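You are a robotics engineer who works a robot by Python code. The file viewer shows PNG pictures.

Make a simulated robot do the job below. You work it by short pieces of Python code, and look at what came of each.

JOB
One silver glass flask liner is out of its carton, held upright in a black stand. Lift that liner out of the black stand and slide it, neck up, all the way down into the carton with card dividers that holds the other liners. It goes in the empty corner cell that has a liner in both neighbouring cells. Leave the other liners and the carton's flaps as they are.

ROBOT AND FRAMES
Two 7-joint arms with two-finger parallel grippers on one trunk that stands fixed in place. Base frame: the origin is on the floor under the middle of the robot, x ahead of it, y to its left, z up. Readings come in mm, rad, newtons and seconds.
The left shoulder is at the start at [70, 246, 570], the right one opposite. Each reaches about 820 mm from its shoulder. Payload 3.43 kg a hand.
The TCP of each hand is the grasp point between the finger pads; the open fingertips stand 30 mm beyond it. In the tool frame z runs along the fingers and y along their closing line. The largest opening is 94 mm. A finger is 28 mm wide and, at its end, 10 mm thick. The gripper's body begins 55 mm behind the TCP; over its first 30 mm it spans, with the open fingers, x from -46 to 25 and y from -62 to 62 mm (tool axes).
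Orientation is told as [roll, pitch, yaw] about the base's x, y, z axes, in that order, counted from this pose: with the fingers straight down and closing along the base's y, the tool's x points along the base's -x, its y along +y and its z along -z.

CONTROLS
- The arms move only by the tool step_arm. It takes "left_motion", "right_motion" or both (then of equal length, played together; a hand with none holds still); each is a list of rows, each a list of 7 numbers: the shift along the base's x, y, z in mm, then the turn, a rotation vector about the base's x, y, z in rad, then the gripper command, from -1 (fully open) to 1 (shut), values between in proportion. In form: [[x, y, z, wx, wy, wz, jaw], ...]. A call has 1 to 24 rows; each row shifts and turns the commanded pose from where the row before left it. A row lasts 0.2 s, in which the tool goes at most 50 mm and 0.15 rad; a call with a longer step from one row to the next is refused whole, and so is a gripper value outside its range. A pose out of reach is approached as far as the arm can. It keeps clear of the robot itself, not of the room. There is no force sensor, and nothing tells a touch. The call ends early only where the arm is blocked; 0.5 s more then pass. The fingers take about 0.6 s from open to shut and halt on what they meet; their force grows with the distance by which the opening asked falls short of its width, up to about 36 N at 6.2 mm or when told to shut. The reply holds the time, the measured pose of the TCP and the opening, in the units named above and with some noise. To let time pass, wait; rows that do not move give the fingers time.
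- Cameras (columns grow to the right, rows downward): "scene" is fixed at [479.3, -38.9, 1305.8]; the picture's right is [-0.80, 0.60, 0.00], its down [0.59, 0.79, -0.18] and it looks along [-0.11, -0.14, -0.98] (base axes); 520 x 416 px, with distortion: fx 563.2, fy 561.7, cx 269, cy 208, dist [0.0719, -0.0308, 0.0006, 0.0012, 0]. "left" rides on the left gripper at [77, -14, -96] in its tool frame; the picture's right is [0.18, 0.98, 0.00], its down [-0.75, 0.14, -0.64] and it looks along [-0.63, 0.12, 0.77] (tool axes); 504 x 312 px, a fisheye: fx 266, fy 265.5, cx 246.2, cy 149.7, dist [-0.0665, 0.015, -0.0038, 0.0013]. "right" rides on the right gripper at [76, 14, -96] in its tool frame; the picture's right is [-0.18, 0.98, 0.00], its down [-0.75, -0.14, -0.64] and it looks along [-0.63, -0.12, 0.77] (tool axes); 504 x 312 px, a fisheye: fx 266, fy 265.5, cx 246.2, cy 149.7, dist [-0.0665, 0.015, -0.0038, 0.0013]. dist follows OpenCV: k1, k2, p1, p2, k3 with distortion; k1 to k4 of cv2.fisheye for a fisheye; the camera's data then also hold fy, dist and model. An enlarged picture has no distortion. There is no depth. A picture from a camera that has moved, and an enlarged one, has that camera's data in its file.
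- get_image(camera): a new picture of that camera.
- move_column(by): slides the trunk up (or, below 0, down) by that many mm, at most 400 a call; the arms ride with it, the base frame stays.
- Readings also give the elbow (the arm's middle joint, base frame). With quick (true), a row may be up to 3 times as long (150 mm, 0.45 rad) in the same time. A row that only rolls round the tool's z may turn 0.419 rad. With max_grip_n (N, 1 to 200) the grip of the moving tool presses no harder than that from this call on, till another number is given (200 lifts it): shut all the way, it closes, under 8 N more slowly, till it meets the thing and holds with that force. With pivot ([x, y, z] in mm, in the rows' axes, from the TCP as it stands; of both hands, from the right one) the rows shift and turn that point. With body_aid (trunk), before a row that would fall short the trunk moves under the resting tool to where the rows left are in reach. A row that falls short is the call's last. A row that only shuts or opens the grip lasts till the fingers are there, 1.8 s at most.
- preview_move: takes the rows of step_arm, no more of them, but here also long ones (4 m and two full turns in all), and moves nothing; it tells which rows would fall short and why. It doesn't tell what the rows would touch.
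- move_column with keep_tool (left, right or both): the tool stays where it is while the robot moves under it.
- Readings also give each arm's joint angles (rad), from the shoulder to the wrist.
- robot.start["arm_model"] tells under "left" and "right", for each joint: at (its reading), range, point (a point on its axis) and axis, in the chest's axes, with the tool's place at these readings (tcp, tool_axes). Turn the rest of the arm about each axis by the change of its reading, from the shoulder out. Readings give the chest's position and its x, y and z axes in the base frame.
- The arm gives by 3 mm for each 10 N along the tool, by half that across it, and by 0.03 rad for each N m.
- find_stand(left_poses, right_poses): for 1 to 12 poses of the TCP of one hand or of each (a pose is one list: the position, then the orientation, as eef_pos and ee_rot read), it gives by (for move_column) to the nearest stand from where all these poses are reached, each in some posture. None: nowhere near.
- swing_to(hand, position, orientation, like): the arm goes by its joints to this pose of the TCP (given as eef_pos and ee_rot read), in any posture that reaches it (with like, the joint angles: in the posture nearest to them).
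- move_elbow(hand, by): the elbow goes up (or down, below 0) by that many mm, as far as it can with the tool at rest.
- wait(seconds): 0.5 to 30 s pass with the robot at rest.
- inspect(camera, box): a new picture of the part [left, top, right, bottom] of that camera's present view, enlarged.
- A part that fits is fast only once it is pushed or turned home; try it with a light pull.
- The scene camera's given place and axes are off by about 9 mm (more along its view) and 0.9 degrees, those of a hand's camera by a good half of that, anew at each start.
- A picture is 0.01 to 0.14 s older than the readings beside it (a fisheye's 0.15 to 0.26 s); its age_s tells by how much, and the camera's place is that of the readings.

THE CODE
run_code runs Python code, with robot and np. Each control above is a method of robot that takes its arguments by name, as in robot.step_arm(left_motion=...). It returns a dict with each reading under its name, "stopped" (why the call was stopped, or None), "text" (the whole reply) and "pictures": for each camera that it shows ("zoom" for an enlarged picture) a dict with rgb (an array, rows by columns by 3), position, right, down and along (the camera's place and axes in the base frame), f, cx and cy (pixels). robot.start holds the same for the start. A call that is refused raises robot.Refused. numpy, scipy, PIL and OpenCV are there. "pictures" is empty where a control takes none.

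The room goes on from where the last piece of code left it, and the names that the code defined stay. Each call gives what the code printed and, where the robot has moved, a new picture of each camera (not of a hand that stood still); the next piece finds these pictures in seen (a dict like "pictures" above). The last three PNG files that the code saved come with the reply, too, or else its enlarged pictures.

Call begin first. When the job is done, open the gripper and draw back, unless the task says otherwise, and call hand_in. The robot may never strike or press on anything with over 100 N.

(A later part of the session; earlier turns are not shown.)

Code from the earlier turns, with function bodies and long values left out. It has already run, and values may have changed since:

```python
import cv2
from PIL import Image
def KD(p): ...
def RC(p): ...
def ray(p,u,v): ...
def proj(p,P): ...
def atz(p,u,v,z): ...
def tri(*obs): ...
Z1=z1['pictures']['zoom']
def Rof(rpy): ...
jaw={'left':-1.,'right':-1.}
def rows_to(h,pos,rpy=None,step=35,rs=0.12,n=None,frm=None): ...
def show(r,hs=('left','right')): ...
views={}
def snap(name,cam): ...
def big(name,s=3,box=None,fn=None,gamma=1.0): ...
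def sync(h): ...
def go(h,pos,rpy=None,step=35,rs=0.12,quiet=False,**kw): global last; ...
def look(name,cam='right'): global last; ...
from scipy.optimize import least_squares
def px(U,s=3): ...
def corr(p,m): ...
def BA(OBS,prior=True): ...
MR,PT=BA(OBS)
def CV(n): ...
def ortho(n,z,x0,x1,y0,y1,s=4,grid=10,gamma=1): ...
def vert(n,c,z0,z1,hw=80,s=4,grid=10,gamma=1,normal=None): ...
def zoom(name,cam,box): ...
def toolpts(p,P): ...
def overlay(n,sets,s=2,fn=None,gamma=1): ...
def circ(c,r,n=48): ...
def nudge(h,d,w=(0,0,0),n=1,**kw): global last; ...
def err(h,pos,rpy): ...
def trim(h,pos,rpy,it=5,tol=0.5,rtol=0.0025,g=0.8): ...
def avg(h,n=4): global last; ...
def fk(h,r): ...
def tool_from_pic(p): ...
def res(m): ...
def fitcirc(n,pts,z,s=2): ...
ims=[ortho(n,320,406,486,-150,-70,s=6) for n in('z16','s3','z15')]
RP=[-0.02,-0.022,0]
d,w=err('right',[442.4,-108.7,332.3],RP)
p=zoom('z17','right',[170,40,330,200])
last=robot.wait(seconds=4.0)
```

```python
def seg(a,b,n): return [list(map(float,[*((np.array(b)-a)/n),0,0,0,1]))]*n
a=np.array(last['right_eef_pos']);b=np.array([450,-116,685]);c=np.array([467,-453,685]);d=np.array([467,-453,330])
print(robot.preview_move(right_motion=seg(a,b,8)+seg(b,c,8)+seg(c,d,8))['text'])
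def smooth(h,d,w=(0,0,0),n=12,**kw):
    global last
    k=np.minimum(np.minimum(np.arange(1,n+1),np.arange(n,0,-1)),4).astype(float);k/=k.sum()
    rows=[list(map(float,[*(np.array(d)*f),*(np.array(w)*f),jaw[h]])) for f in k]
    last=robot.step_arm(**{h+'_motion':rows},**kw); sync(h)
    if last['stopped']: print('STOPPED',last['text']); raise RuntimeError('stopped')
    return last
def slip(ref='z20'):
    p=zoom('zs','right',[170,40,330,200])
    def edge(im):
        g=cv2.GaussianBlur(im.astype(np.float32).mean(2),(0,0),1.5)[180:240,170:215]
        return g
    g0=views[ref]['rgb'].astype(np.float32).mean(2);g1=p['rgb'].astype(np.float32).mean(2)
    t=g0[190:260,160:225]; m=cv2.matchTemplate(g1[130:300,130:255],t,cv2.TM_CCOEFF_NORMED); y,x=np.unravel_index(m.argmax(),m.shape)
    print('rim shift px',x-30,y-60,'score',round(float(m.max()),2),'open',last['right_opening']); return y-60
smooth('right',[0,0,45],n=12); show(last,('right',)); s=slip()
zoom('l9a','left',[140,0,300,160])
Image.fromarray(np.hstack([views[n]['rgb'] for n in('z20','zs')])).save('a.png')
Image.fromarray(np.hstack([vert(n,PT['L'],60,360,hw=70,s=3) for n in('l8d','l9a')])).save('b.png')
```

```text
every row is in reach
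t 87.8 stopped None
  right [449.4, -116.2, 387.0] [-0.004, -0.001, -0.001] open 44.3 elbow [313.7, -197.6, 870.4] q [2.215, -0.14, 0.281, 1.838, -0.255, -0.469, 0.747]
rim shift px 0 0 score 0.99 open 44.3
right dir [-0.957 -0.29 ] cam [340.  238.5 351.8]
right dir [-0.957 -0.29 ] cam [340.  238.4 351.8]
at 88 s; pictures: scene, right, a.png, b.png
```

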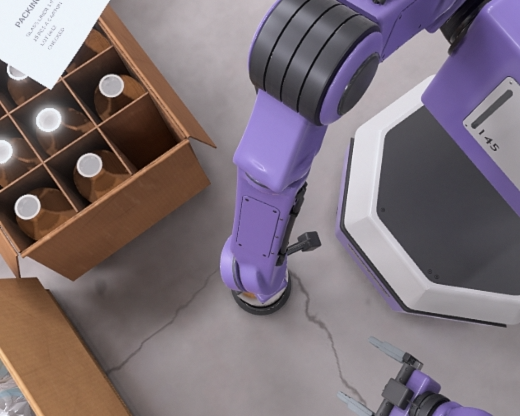

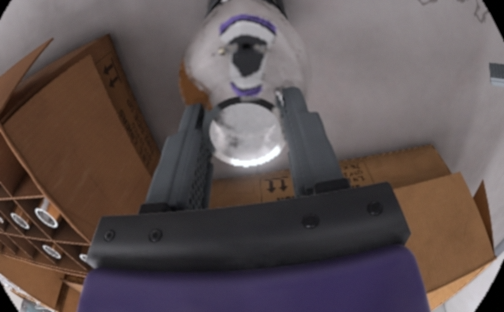

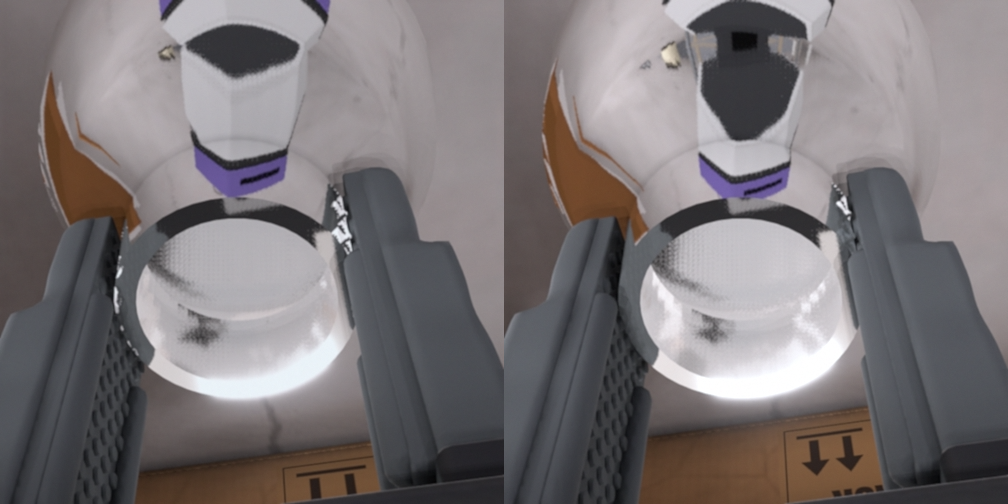

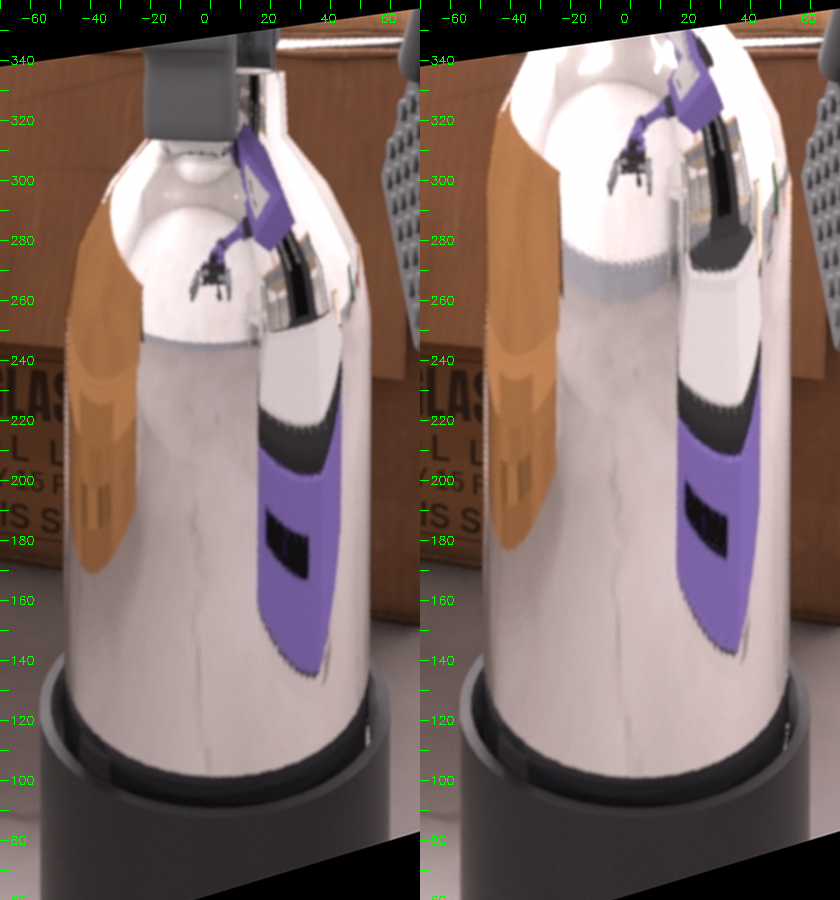

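```python
for dz in (55,70):
    smooth('right',[0,0,dz],n=14); show(last,('right',)); s=slip()
    if abs(s)>4: break
last=robot.wait(seconds=0.5)
zoom('l10','left',[140,0,300,160])
Image.fromarray(vert('l10',[450,-116],60,360,hw=80,s=3)).save('b.png')
print(tool_from_pic(views['zs']))
```

```text
t 91.0 stopped None
  right [448.8, -117.4, 441.2] [-0.002, -0.001, -0.001] open 44.3 elbow [292.6, -210.4, 912.6] q [2.368, -0.086, 0.323, 1.904, -0.202, -0.583, 0.754]
rim shift px -2 1 score 0.98 open 44.3
t 94.2 stopped None
  right [449.9, -117.8, 512.6] [-0.002, -0.003, -0.002] open 44.3 elbow [253.0, -234.9, 950.2] q [2.546, -0.003, 0.377, 1.944, -0.14, -0.771, 0.792]
rim shift px -2 1 score 0.95 open 44.3
right dir [-0.955 -0.296] cam [340.  238.4 351.8]
(array([ 450.254, -116.396,  511.609]), array([-0.001,  0.   , -0.003]))
at 95 s; pictures: scene, right, b.png
```

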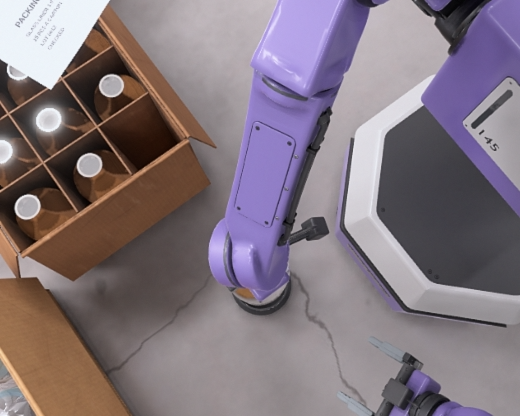

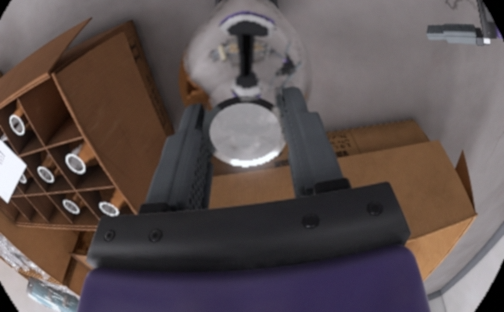

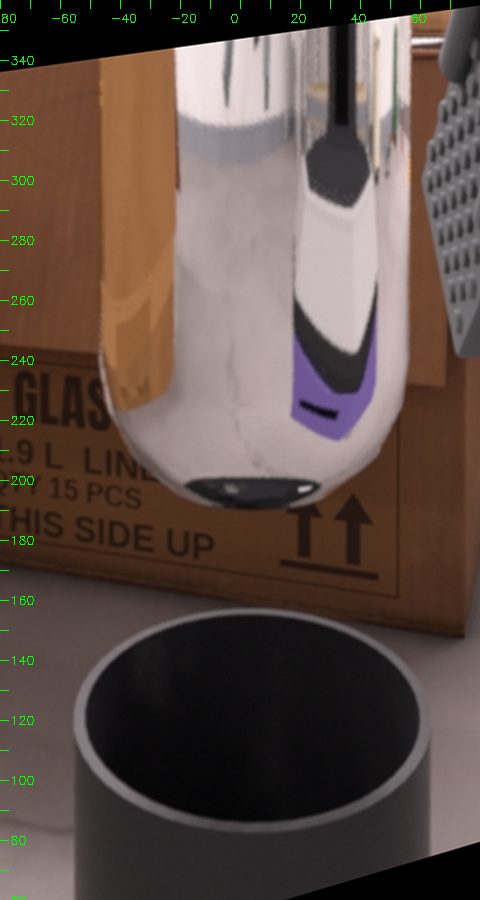

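```python
for dz in (90,88):
    smooth('right',[0,0,dz],n=15); show(last,('right',)); s=slip()
    if abs(s)>4: break
last=robot.wait(seconds=0.5)
zoom('l11','left',[140,60,300,220])
Image.fromarray(vert('l11',[450,-116],260,460,hw=80,s=4)).save('b.png')
print(tool_from_pic(views['zs']))
sync('left')
for tgt,rpy in [([440,20,430],[0,-0.6,-1.25]),([450,-60,430],[0,-0.6,-1.35]),([465,-120,420],[0,-0.6,-1.45])]:
    print(tgt,robot.preview_move(left_motion=rows_to('left',tgt,rpy))['text'])
```

```text
t 98.1 stopped None
  right [448.3, -115.4, 602.9] [-0.002, -0.003, -0.001] open 44.3 elbow [208.2, -258.4, 980.3] q [2.737, 0.084, 0.429, 1.929, -0.024, -1.049, 0.852]
rim shift px 1 0 score 0.97 open 44.3
t 101.6 stopped None
  right [449.9, -116.2, 689.2] [-0.002, -0.001, -0.001] open 44.3 elbow [177.0, -267.2, 995.8] q [2.869, 0.12, 0.459, 1.824, 0.126, -1.34, 0.908]
rim shift px -1 1 score 0.97 open 44.3
right dir [-0.955 -0.296] cam [340.  238.4 351.8]
(array([ 450.187, -114.701,  689.988]), array([-0.002,  0.002, -0.001]))
[440, 20, 430] every row is in reach
[450, -60, 430] every row is in reach
[465, -120, 420] every row is in reach
at 102 s; pictures: scene, right, b.png
```

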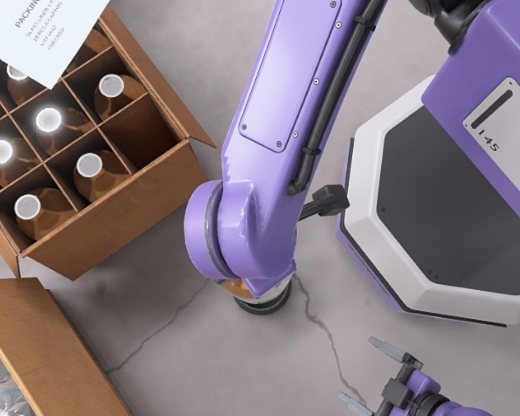

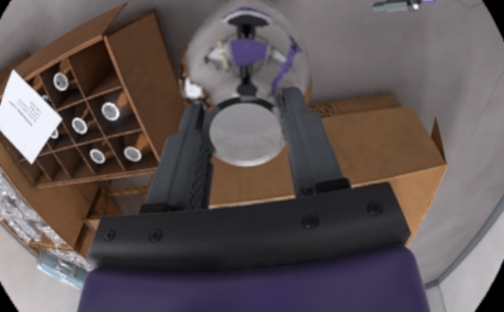

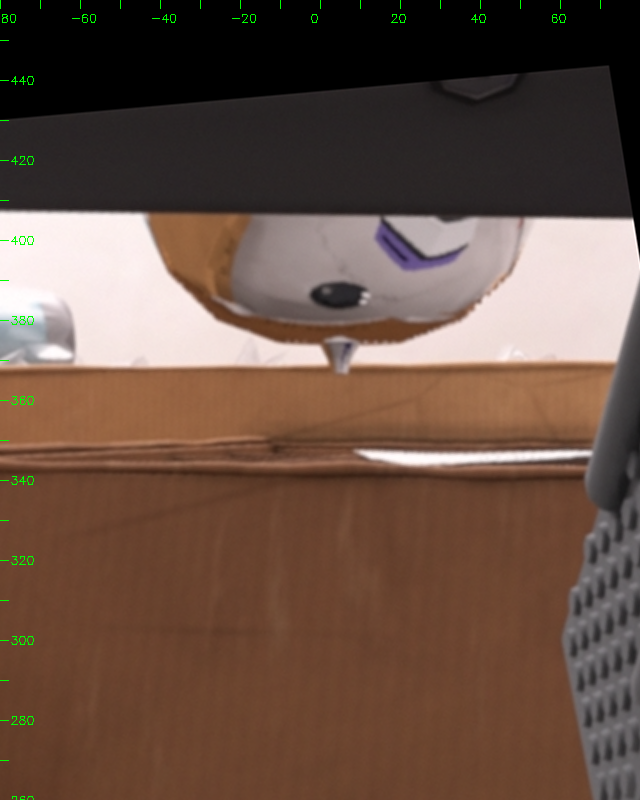

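```python
CELL=np.array([467.5,-453.3])
smooth('right',[8,-165,0],n=16); show(last,('right',)); s=slip()
assert abs(s)<=4
smooth('right',[9.5,-172.3,0],n=16); show(last,('right',)); s=slip()
go('left',[455,-90,420],[0,-0.7,-1.42]); look('l12','left'); big('l12')
look('r12'); print(tool_from_pic(views['r12']),fk('right',last))
```

```text
t 105.8 stopped None
  right [458.0, -281.4, 689.9] [-0.002, -0.003, -0.001] open 44.3 elbow [148.7, -357.1, 982.4] q [2.958, 0.412, 0.162, 1.873, -0.073, -1.398, 0.686]
rim shift px -1 1 score 0.97 open 44.3
t 109.4 stopped None
  right [468.7, -454.2, 686.8] [-0.002, -0.001, -0.001] open 44.3 elbow [133.7, -474.8, 896.0] q [2.955, 0.916, 0.143, 1.627, -0.387, -1.766, 0.681]
rim shift px 0 1 score 0.97 open 44.3
t 111.4 stopped None
  left [459.2, -88.5, 419.8] [0.003, -0.699, -1.421] open 93.6 elbow [340.7, 217.5, 825.3] q [2.019, -0.04, 0.588, 1.709, 1.04, -0.182, -2.11]
(array([ 468.052, -453.297,  689.024]), array([-0.001,  0.001, -0.002])) (array([ 467.338, -454.742,  689.352]), array([-0.001,  0.001, -0.004]))
at 112 s; pictures: scene, right, left, l12.png
```

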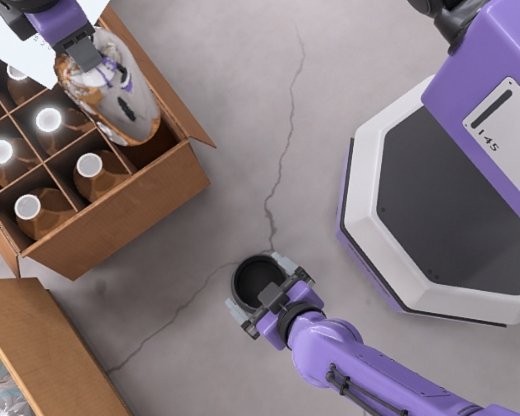

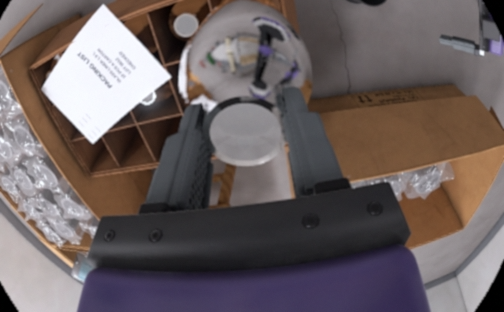

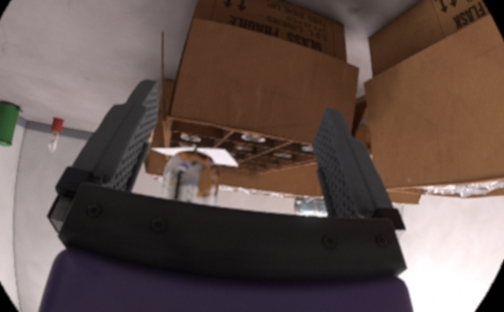

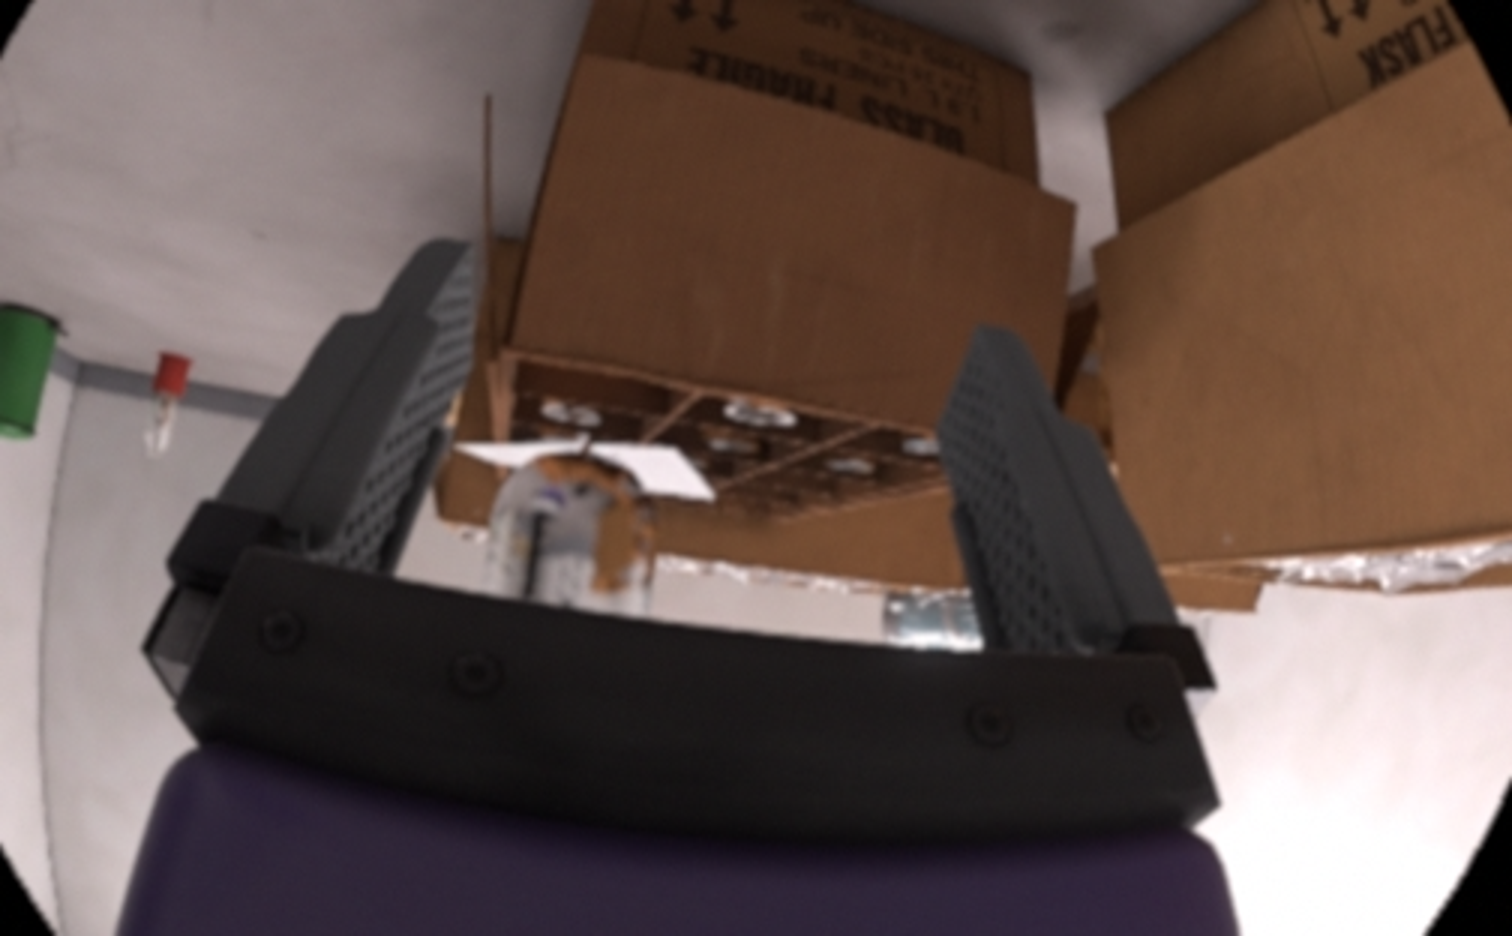

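```python
smooth('right',[-0.3,0.3,-35],n=10); show(last,('right',)); s=slip()
go('left',[460,-170,470],[0,-0.6,-1.45]); look('l13','left')
uv=proj(CV('l13'),[[*CELL,330]])[0];print(uv)
zoom('l13z','left',[int(uv[0]-75),int(uv[1]-70),int(uv[0]+85),int(uv[1]+90)])
zoom('s4','scene',[50,30,230,210])
def liner_pts(c,ztcp):
    out=[circ([c[0],c[1],ztcp-322+51-51*np.cos(a)],51*np.sin(a),36) for a in np.radians([45,90])]
    out+=[circ([c[0],c[1],ztcp-200],51,36),[[c[0],c[1],ztcp-330.5]]]
    return np.vstack(out)
t,_=tool_from_pic(views['zs']);print(t,_)
known=np.array([PT[n] for n in('X11','X21','A','B','Na','Nb','Nc','F','G')])
for n in('l13z','s4'): overlay(n,[(known,(255,0,0)),(liner_pts(t,t[2]),(0,255,0))],gamma=0.8)
```

```text
t 114.6 stopped None
  right [466.4, -453.3, 654.6] [-0.002, -0.003, -0.001] open 44.3 elbow [135.9, -483.1, 882.0] q [2.93, 0.969, 0.134, 1.674, -0.478, -1.698, 0.682]
rim shift px 0 1 score 0.98 open 44.3
t 117.4 stopped None
  left [459.6, -172.4, 471.9] [-0.003, -0.598, -1.445] open 93.6 elbow [331.9, 179.2, 829.1] q [2.025, -0.161, 0.808, 1.499, -0.387, -0.367, -0.492]
[213.532 107.797]
[ 467.677 -453.725  654.761] [-0.002  0.001 -0.001]
at 118 s; pictures: scene, right, left, l13z_ov.png, s4_ov.png
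```

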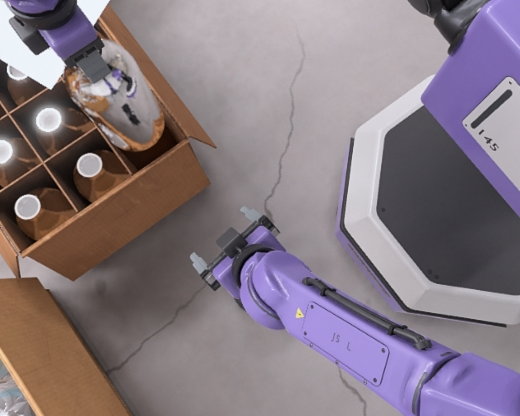

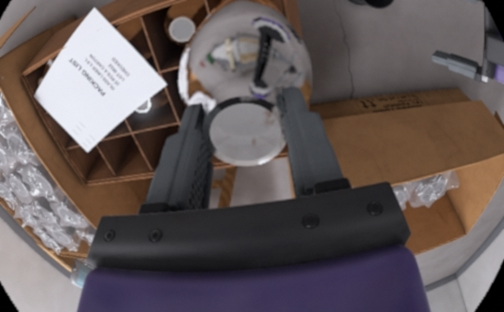

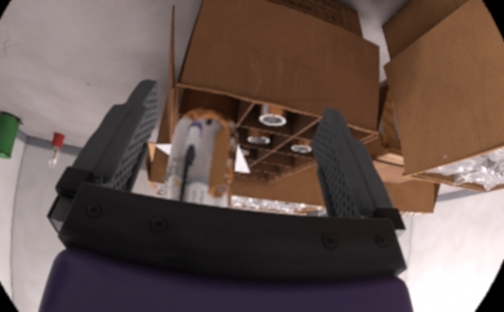

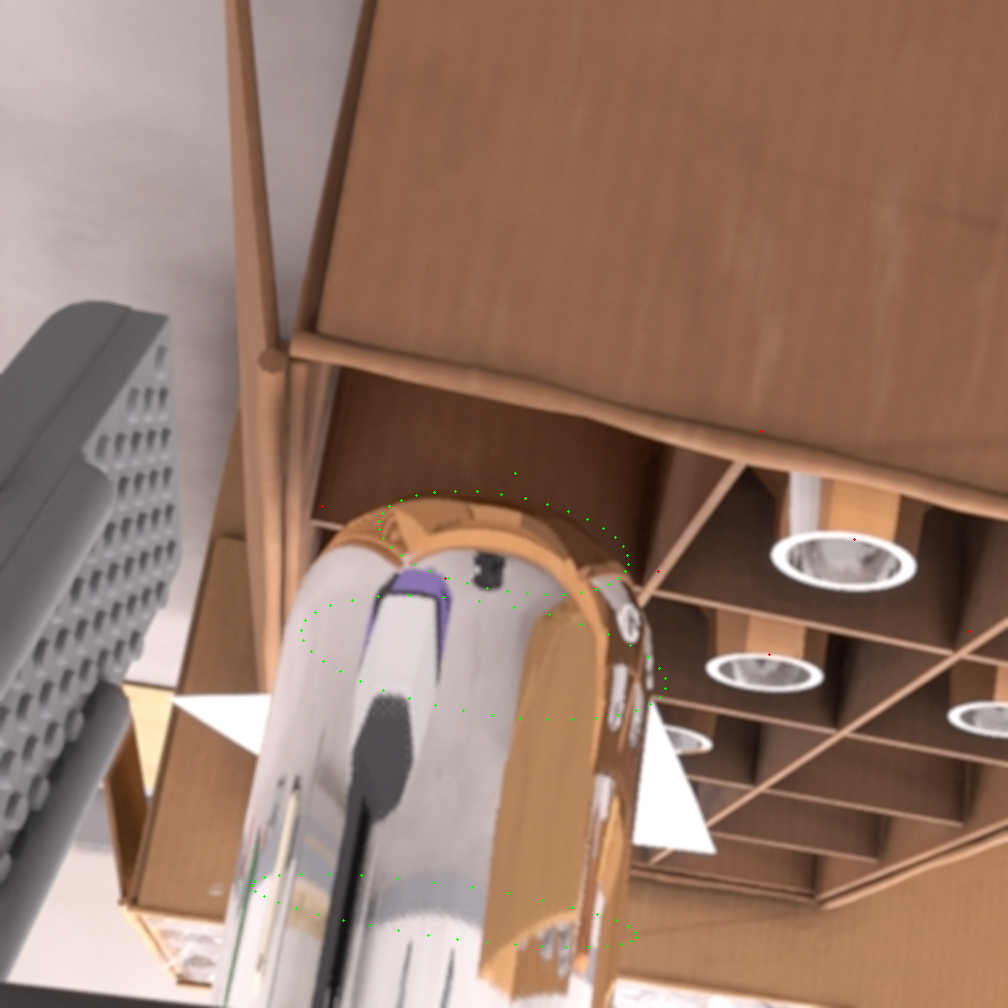

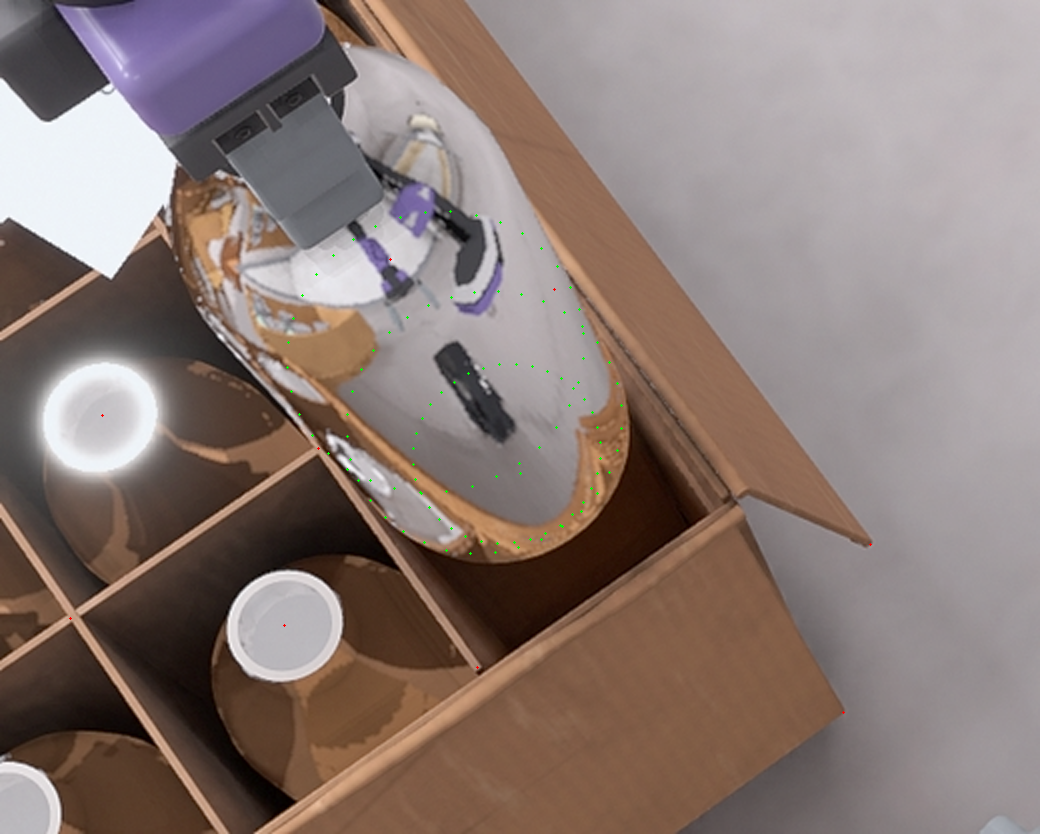

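```python
def watch(tag):
    global last
    s=slip(); t,w=tool_from_pic(views['zs']); print('tool',t,w,'read',last['right_eef_pos'],last['right_ee_rot'],'q',last['right_joint angles'])
    zoom(tag+'l','left',[138,37,298,197]); zoom(tag+'s','scene',[50,30,230,210]); return s,t
smooth('right',[0.7,0,-45],n=14); s,t=watch('a')
assert abs(s)<=4
smooth('right',[0,0,-45],n=14); s,t=watch('b')
big('bl',2,gamma=0.8);big('bs',2,gamma=0.8)
```

```text
rim shift px 0 1 score 0.98 open 44.3
tool [ 466.962 -451.174  609.564] [-0.002  0.002 -0.002] read [467.5, -452.9, 608.5] [-0.002, -0.003, -0.001] q [2.868, 1.021, 0.126, 1.717, -0.593, -1.59, 0.67]
rim shift px 0 1 score 0.98 open 44.3
tool [ 468.852 -451.987  564.873] [-0.003  0.001 -0.003] read [467.7, -454.3, 564.7] [-0.002, -0.001, -0.001] q [2.786, 1.045, 0.115, 1.737, -0.688, -1.468, 0.641]
at 125 s; pictures: scene, right, bl.png, bs.png
```

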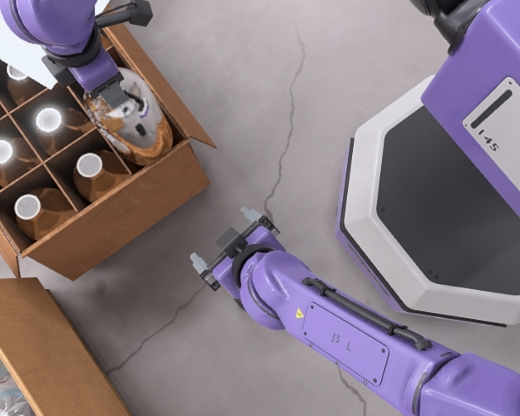

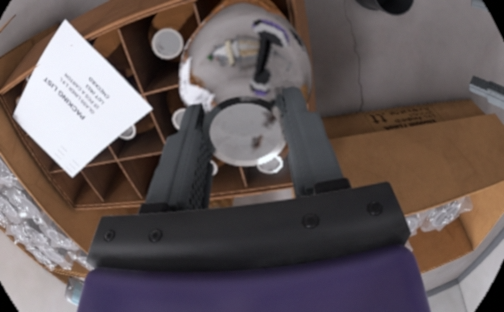

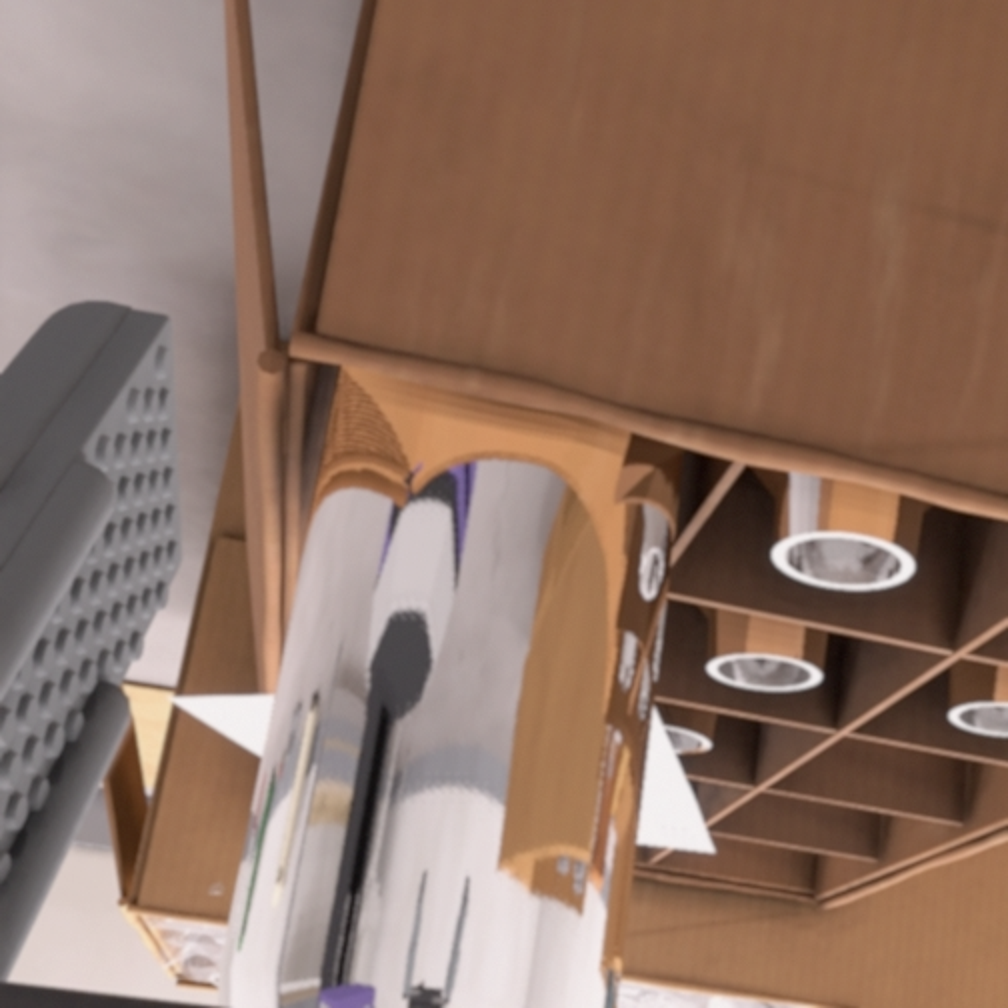

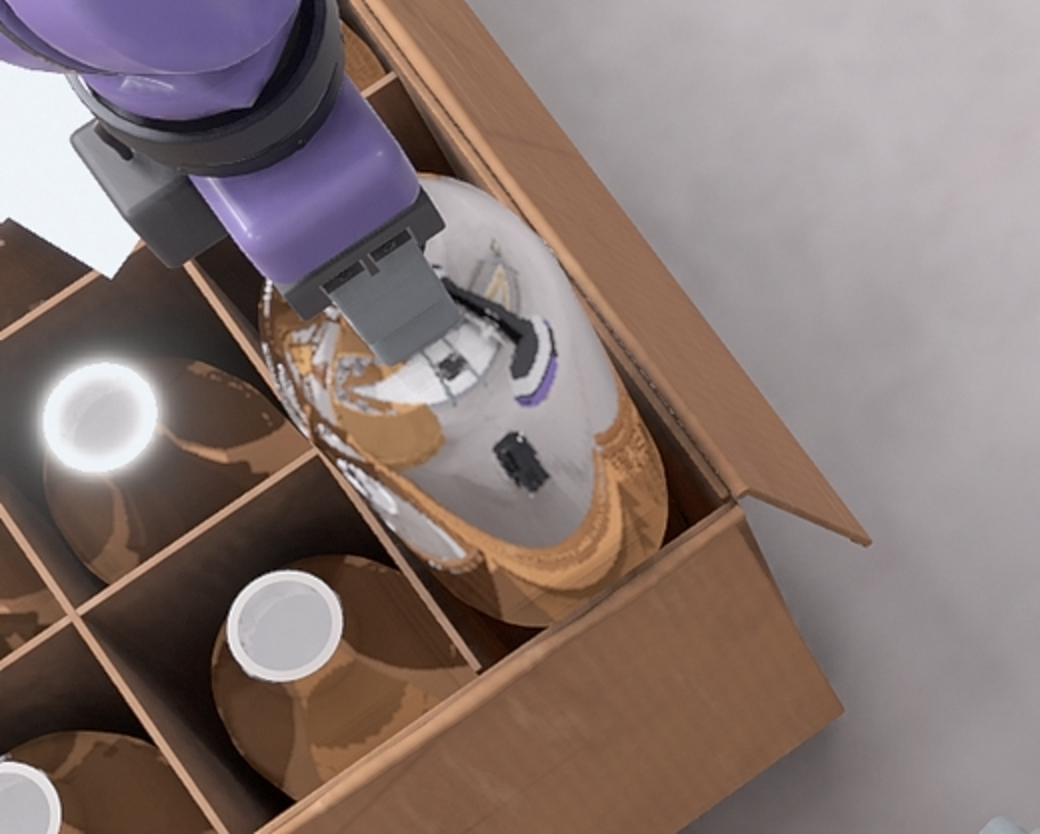

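```python
for dz in (-75,-75,-67):
    smooth('right',[0,0,dz],n=16); s,t=watch('c')
    if abs(s)>4: break
big('cl',2,gamma=0.8);big('cs',2,gamma=0.8)
Image.fromarray(np.hstack([views[n]['rgb'] for n in('z20','zs')])).save('a.png')
```

```text
rim shift px 0 1 score 0.98 open 44.3
tool [ 466.966 -453.661  489.934] [-0.002  0.    -0.003] read [467.8, -454.8, 489.5] [-0.002, -0.003, -0.001] q [2.58, 1.089, 0.162, 1.735, -0.846, -1.283, 0.611]
rim shift px 0 1 score 0.97 open 44.3
tool [ 469.028 -452.398  415.297] [-0.002  0.    -0.002] read [468.0, -453.0, 414.5] [-0.002, -0.003, -0.001] q [2.309, 1.063, 0.239, 1.674, -0.942, -1.072, 0.553]
rim shift px 1 0 score 0.86 open 44.3
tool [ 469.488 -451.248  347.575] [-0.001  0.002 -0.002] read [469.6, -453.3, 345.1] [-0.002, -0.003, -0.001] q [2.04, 0.983, 0.309, 1.564, -0.958, -0.873, 0.476]
at 136 s; pictures: scene, right, cl.png, cs.png, a.png
```

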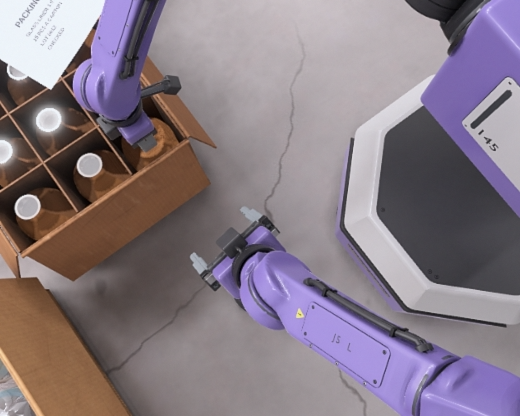

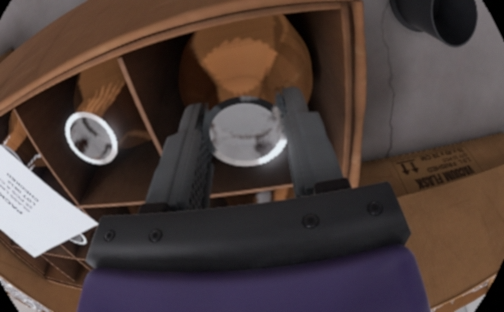

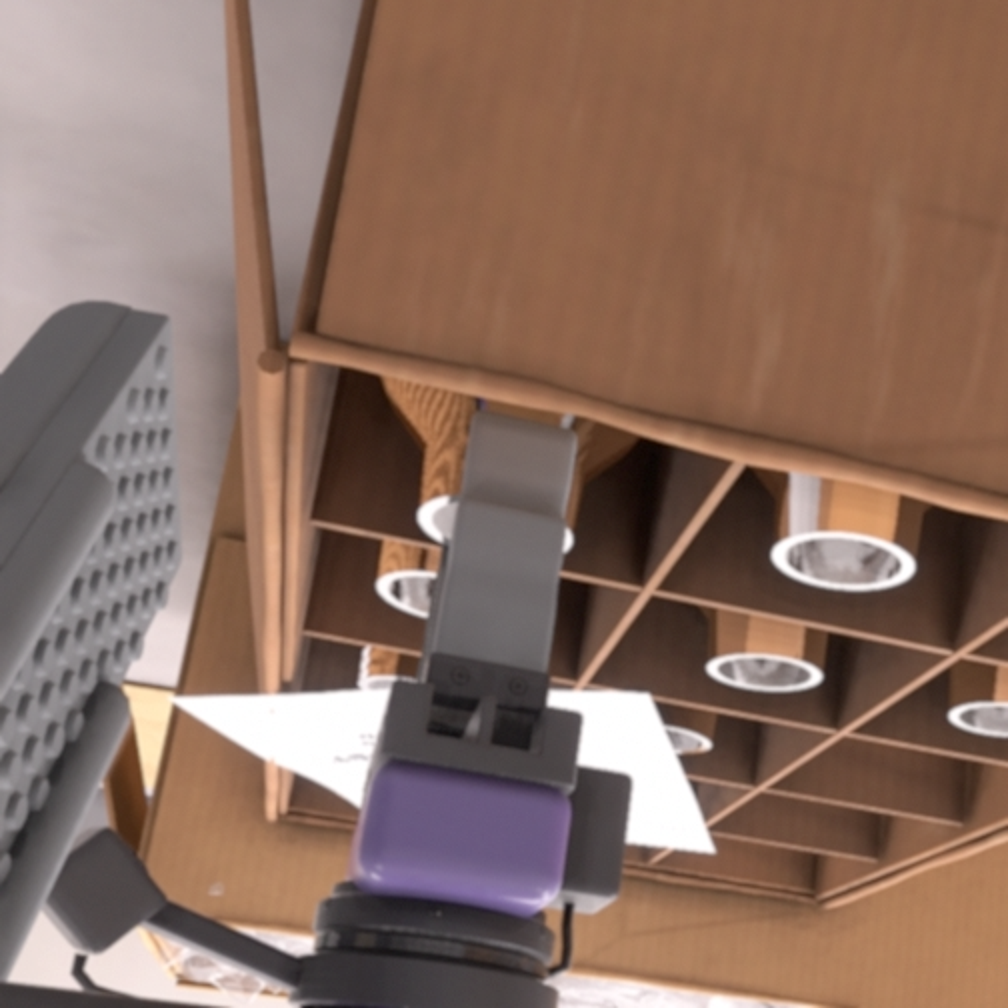

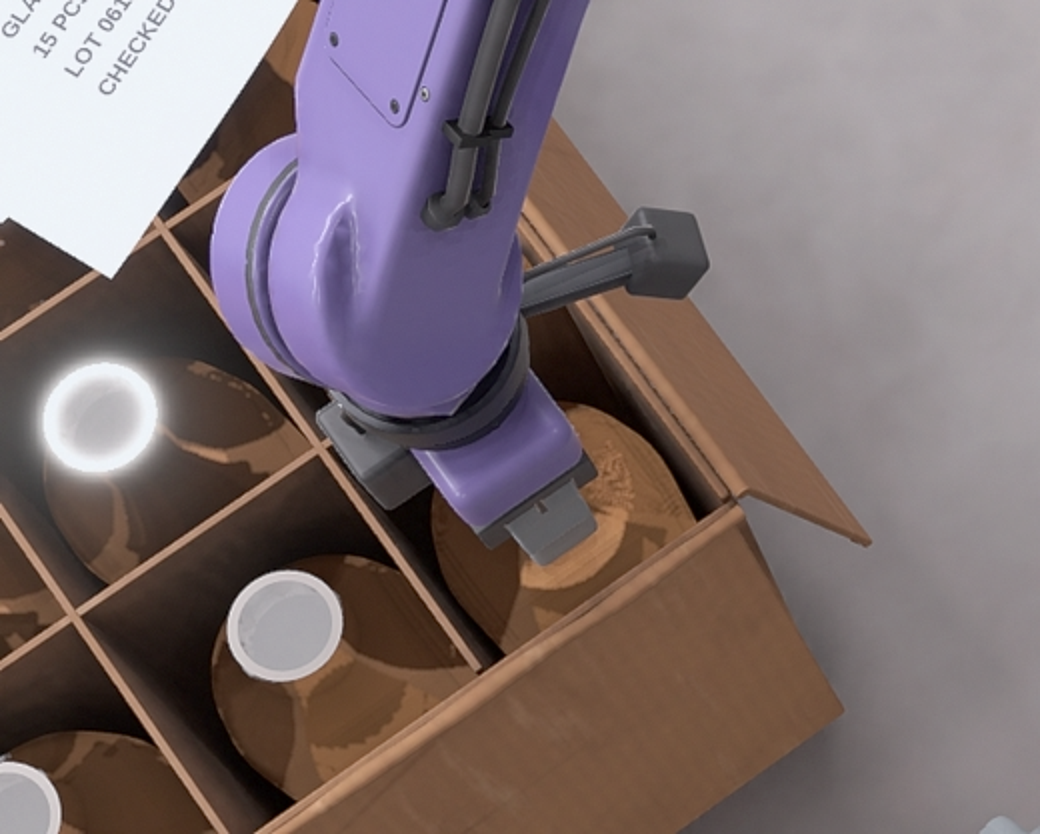

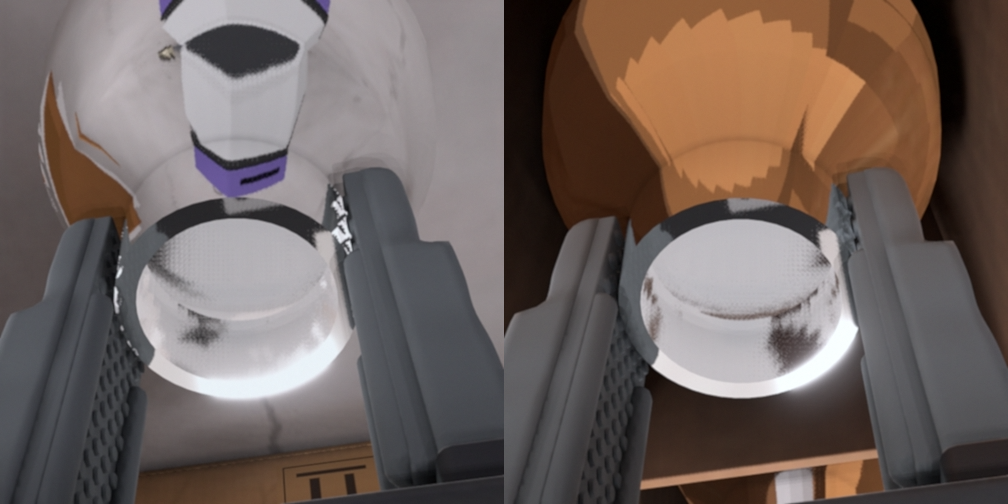

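```python
def lz():
    return zoom('lz','left',[176,78,260,162])['rgb']
a0=lz(); Image.fromarray(a0).save('a.png'); views['zref']=views['zs']
def rimpos(a):
    g=a.min(2).astype(float); m=(g>200).astype(np.uint8); m[:, 215:]=0; m[:,:120]=0
    n,lab,st,ce=cv2.connectedComponentsWithStats(m)
    return [(tuple(ce[i].round(1)),int(st[i,4])) for i in range(1,n) if st[i,4]>60]
print(a0.shape,rimpos(a0))
strip=[a0[150:330,140:330]]
for i in range(6):
    nudge('right',[0,0,-2],n=2); last=robot.wait(seconds=0.5)
    s=slip('zref'); a=lz(); strip.append(a[150:330,140:330])
    print(i,last['right_eef_pos'],tool_from_pic(views['zs'])[0],fk('right',last)[0],rimpos(a))
    if s>=3: break
Image.fromarray(np.hstack(strip)).save('b.png')
```

```text
(504, 504, 3) [((np.float64(150.9), np.float64(217.4)), 612), ((np.float64(136.3), np.float64(276.8)), 146), ((np.float64(129.7), np.float64(311.0)), 158)]
rim shift px 0 0 score 1.0 open 44.3
0 [467.5, -452.9, 345.2] [ 467.915 -451.85   345.085] [ 468.216 -453.304  345.277] [((np.float64(152.1), np.float64(206.7)), 660), ((np.float64(135.5), np.float64(277.1)), 159), ((np.float64(129.3), np.float64(309.4)), 203)]
rim shift px 0 0 score 1.0 open 44.3
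1 [469.5, -454.0, 343.6] [ 468.376 -452.1    343.036] [ 467.954 -453.532  343.918] [((np.float64(153.1), np.float64(202.6)), 681), ((np.float64(135.5), np.float64(276.9)), 166), ((np.float64(129.2), np.float64(308.6)), 225)]
rim shift px 0 0 score 1.0 open 44.3
2 [468.5, -452.7, 340.7] [ 467.952 -451.686  340.136] [ 467.392 -453.769  341.095] [((np.float64(154.4), np.float64(194.4)), 666), ((np.float64(135.5), np.float64(276.9)), 158), ((np.float64(129.1), np.float64(309.0)), 205)]
rim shift px -1 0 score 1.0 open 44.3
3 [467.5, -454.2, 338.5] [ 467.866 -453.325  338.258] [ 468.181 -453.908  339.399] [((np.float64(156.0), np.float64(189.2)), 730), ((np.float64(135.5), np.float64(276.9)), 168), ((np.float64(129.0), np.float64(307.5)), 253)]
rim shift px -1 0 score 1.0 open 44.3
4 [468.6, -453.9, 335.9] [ 468.278 -452.336  336.534] [ 467.423 -453.982  337.238] [((np.float64(160.7), np.float64(185.2)), 1069), ((np.float64(131.1), np.float64(294.3)), 519)]
rim shift px -1 0 score 1.0 open 44.3
5 [469.0, -454.1, 335.3] [ 468.528 -453.31   335.698] [ 468.15  -454.287  336.285] [((np.float64(157.9), np.float64(179.1)), 787), ((np.float64(135.5), np.float64(277.0)), 168), ((np.float64(128.7), np.float64(307.1)), 256)]
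at 144 s; pictures: scene, right, a.png, b.png
```

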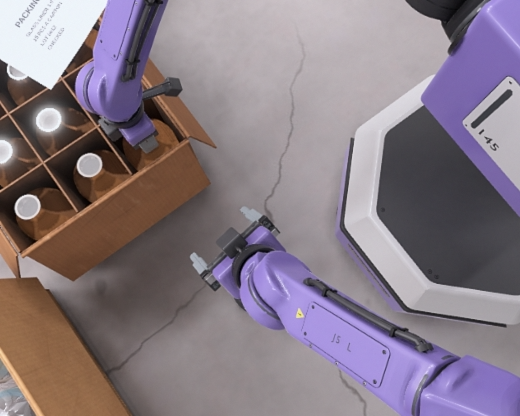

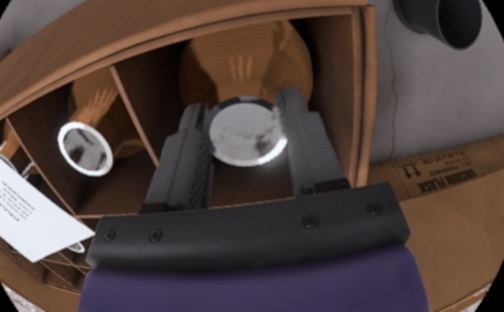

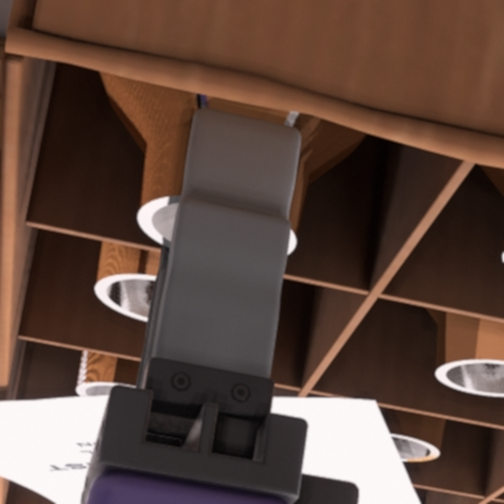

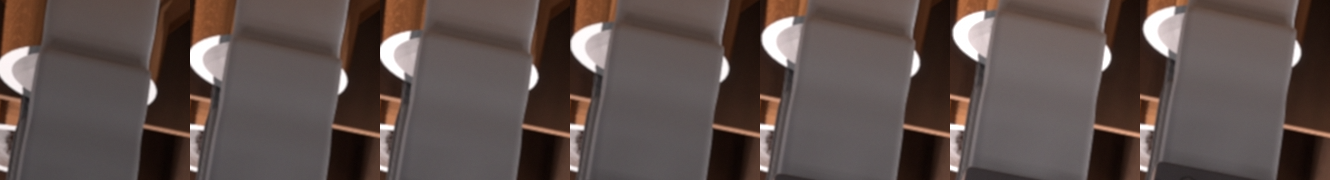

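```python
strip=[strip[-1]]; prev=179.1; stall=0
for i in range(5):
    nudge('right',[0,0,-1.5],n=2); last=robot.wait(seconds=0.5)
    s=slip('zref'); a=lz(); strip.append(a[150:330,140:330]); rp=rimpos(a)
    y=[r for r in rp if r[0][1]<230][0][0][1]
    print(i,last['right_eef_pos'],tool_from_pic(views['zs'])[0],fk('right',last)[0],'rim y',y)
    stall=stall+1 if prev-y<1.3 else 0; prev=y
    if s>=3 or stall>=2: break
Image.fromarray(np.hstack(strip)).save('b.png')
Image.fromarray(np.hstack([views[n]['rgb'] for n in('zref','zs')])).save('a.png')
```

```text
rim shift px -1 0 score 1.0 open 44.3
0 [467.2, -453.0, 332.5] [ 467.301 -452.711  332.825] [ 466.601 -454.408  333.614] rim y 171.2
rim shift px -1 0 score 1.0 open 44.2
1 [467.0, -453.3, 331.7] [ 466.788 -452.52   331.888] [ 467.505 -454.144  332.495] rim y 166.2
rim shift px -1 0 score 1.0 open 44.2
2 [467.0, -453.4, 331.7] [ 466.876 -452.507  331.876] [ 467.74  -453.462  332.679] rim y 165.5
rim shift px -1 0 score 1.0 open 44.2
3 [467.4, -452.2, 332.2] [ 467.289 -451.014  331.685] [ 467.114 -453.907  332.599] rim y 165.5
at 148 s; pictures: scene, right, b.png, a.png
```

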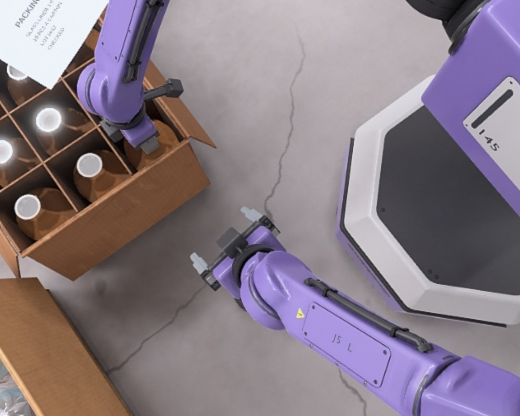

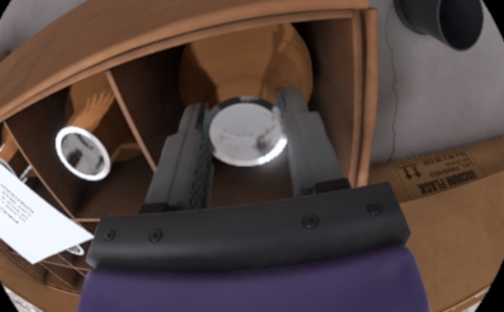

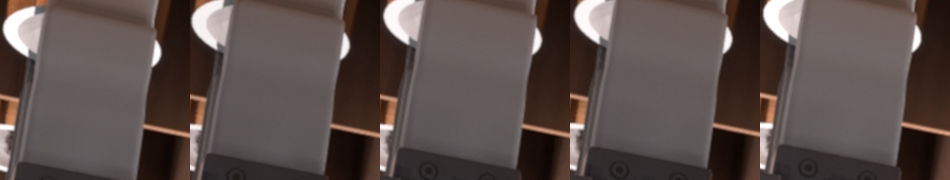

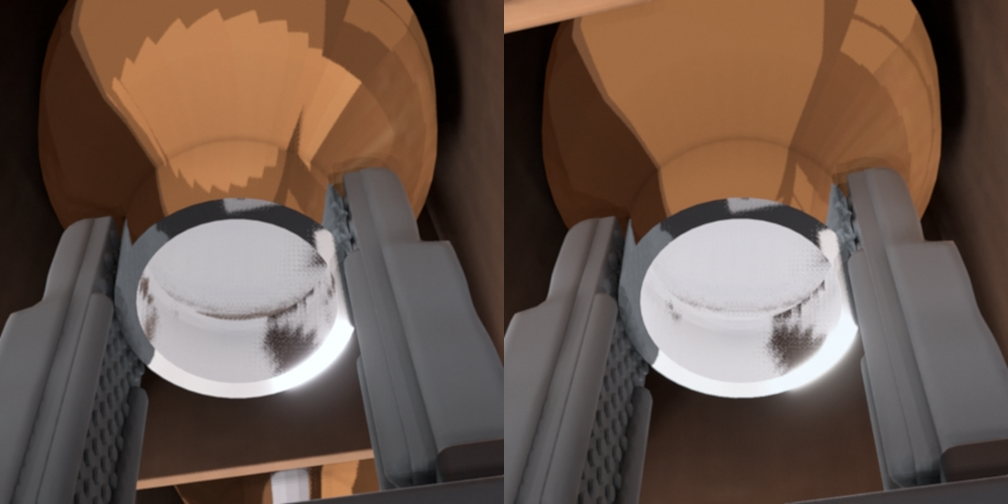

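```python
nudge('right',[0,0,2],n=2)
for o in (48,56,66):
    jaw['right']=1-o/47; nudge('right',[0,0,0],n=3); print(last['right_opening'],last['right_eef_pos'])
last=robot.wait(seconds=1.0)
zoom('z30','right',[150,20,350,220]); a=lz(); print(rimpos(a))
Image.fromarray(np.hstack([views['z30']['rgb'],a])).save('a.png')
```

```text
48.3 [467.6, -452.5, 332.7]
56.1 [468.1, -454.2, 331.7]
66.4 [468.1, -454.3, 331.4]
[((np.float64(155.9), np.float64(166.2)), 2146), ((np.float64(130.6), np.float64(293.1)), 463)]
at 153 s; pictures: scene, right, a.png
```

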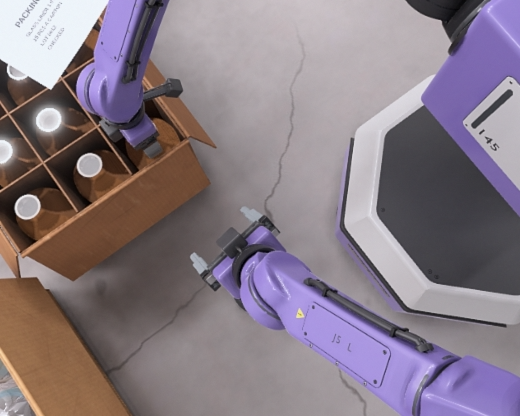

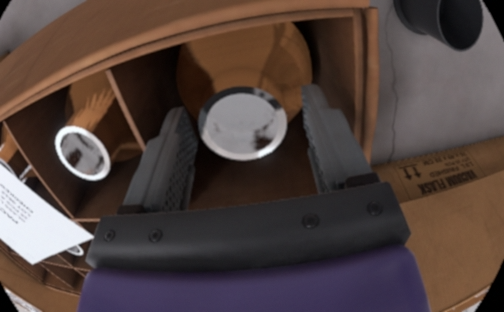

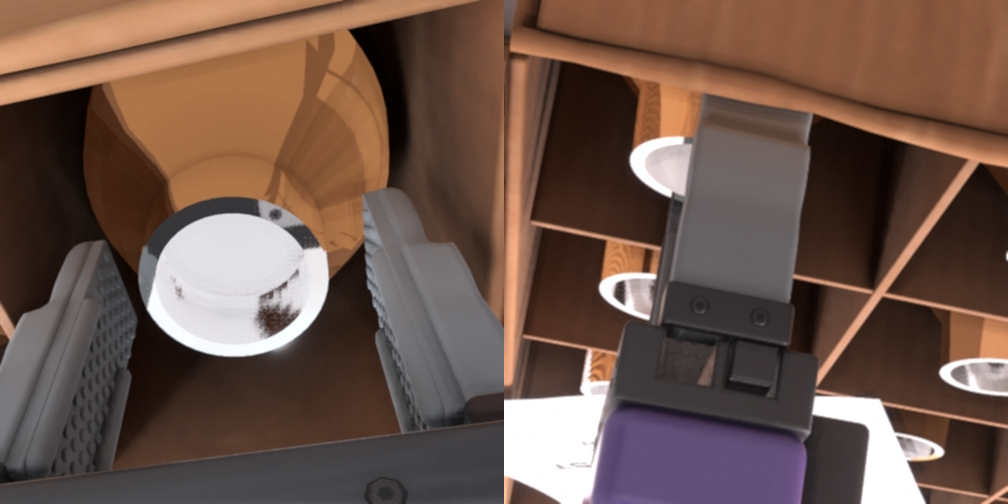

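```python
smooth('right',[0,0,70],n=10); show(last,('right',))
jaw['right']=-1
go('right',[440,-440,480],[0,0,0]); look('r13'); zoom('z31','right',[100,0,340,200])
zoom('l20','left',[138,37,298,197])
go('left',[440,120,520],[0,-0.6,-1.3])
go('right',[380,-260,540],[0,0,0]); last=robot.wait(seconds=2)
zoom('s5','scene',[0,0,260,300]); snap('s6','scene')
big('z31',2,gamma=0.8); big('l20',2,gamma=0.8)
Image.fromarray(np.hstack([Z1['rgb'],views['s5']['rgb']])).save('c.png')
```

```text
t 155.5 stopped None
  right [467.0, -454.6, 400.2] [-0.002, -0.001, -0.001] open 66.4 elbow [207.1, -492.5, 794.2] q [2.255, 1.051, 0.253, 1.655, -0.949, -1.03, 0.536]
t 156.6 stopped None
  right [441.8, -439.8, 479.9] [0.0, -0.003, -0.001] open 94.1 elbow [150.3, -505.2, 826.2] q [2.698, 1.129, 0.047, 1.862, -0.925, -1.253, 0.675]
t 159.7 stopped None
  left [438.2, 123.6, 515.9] [-0.003, -0.602, -1.302] open 93.6 elbow [236.8, 430.9, 878.0] q [2.429, 0.735, 0.438, 2.175, -0.581, -0.424, -0.698]
t 162.1 stopped None
  right [380.2, -256.1, 541.6] [0.0, -0.001, -0.001] open 94.1 elbow [168.8, -453.9, 903.5] q [2.779, 0.82, 0.267, 2.304, -0.801, -1.166, 1.161]
at 164 s; pictures: scene, right, left, z31.png, l20.png, c.png
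```

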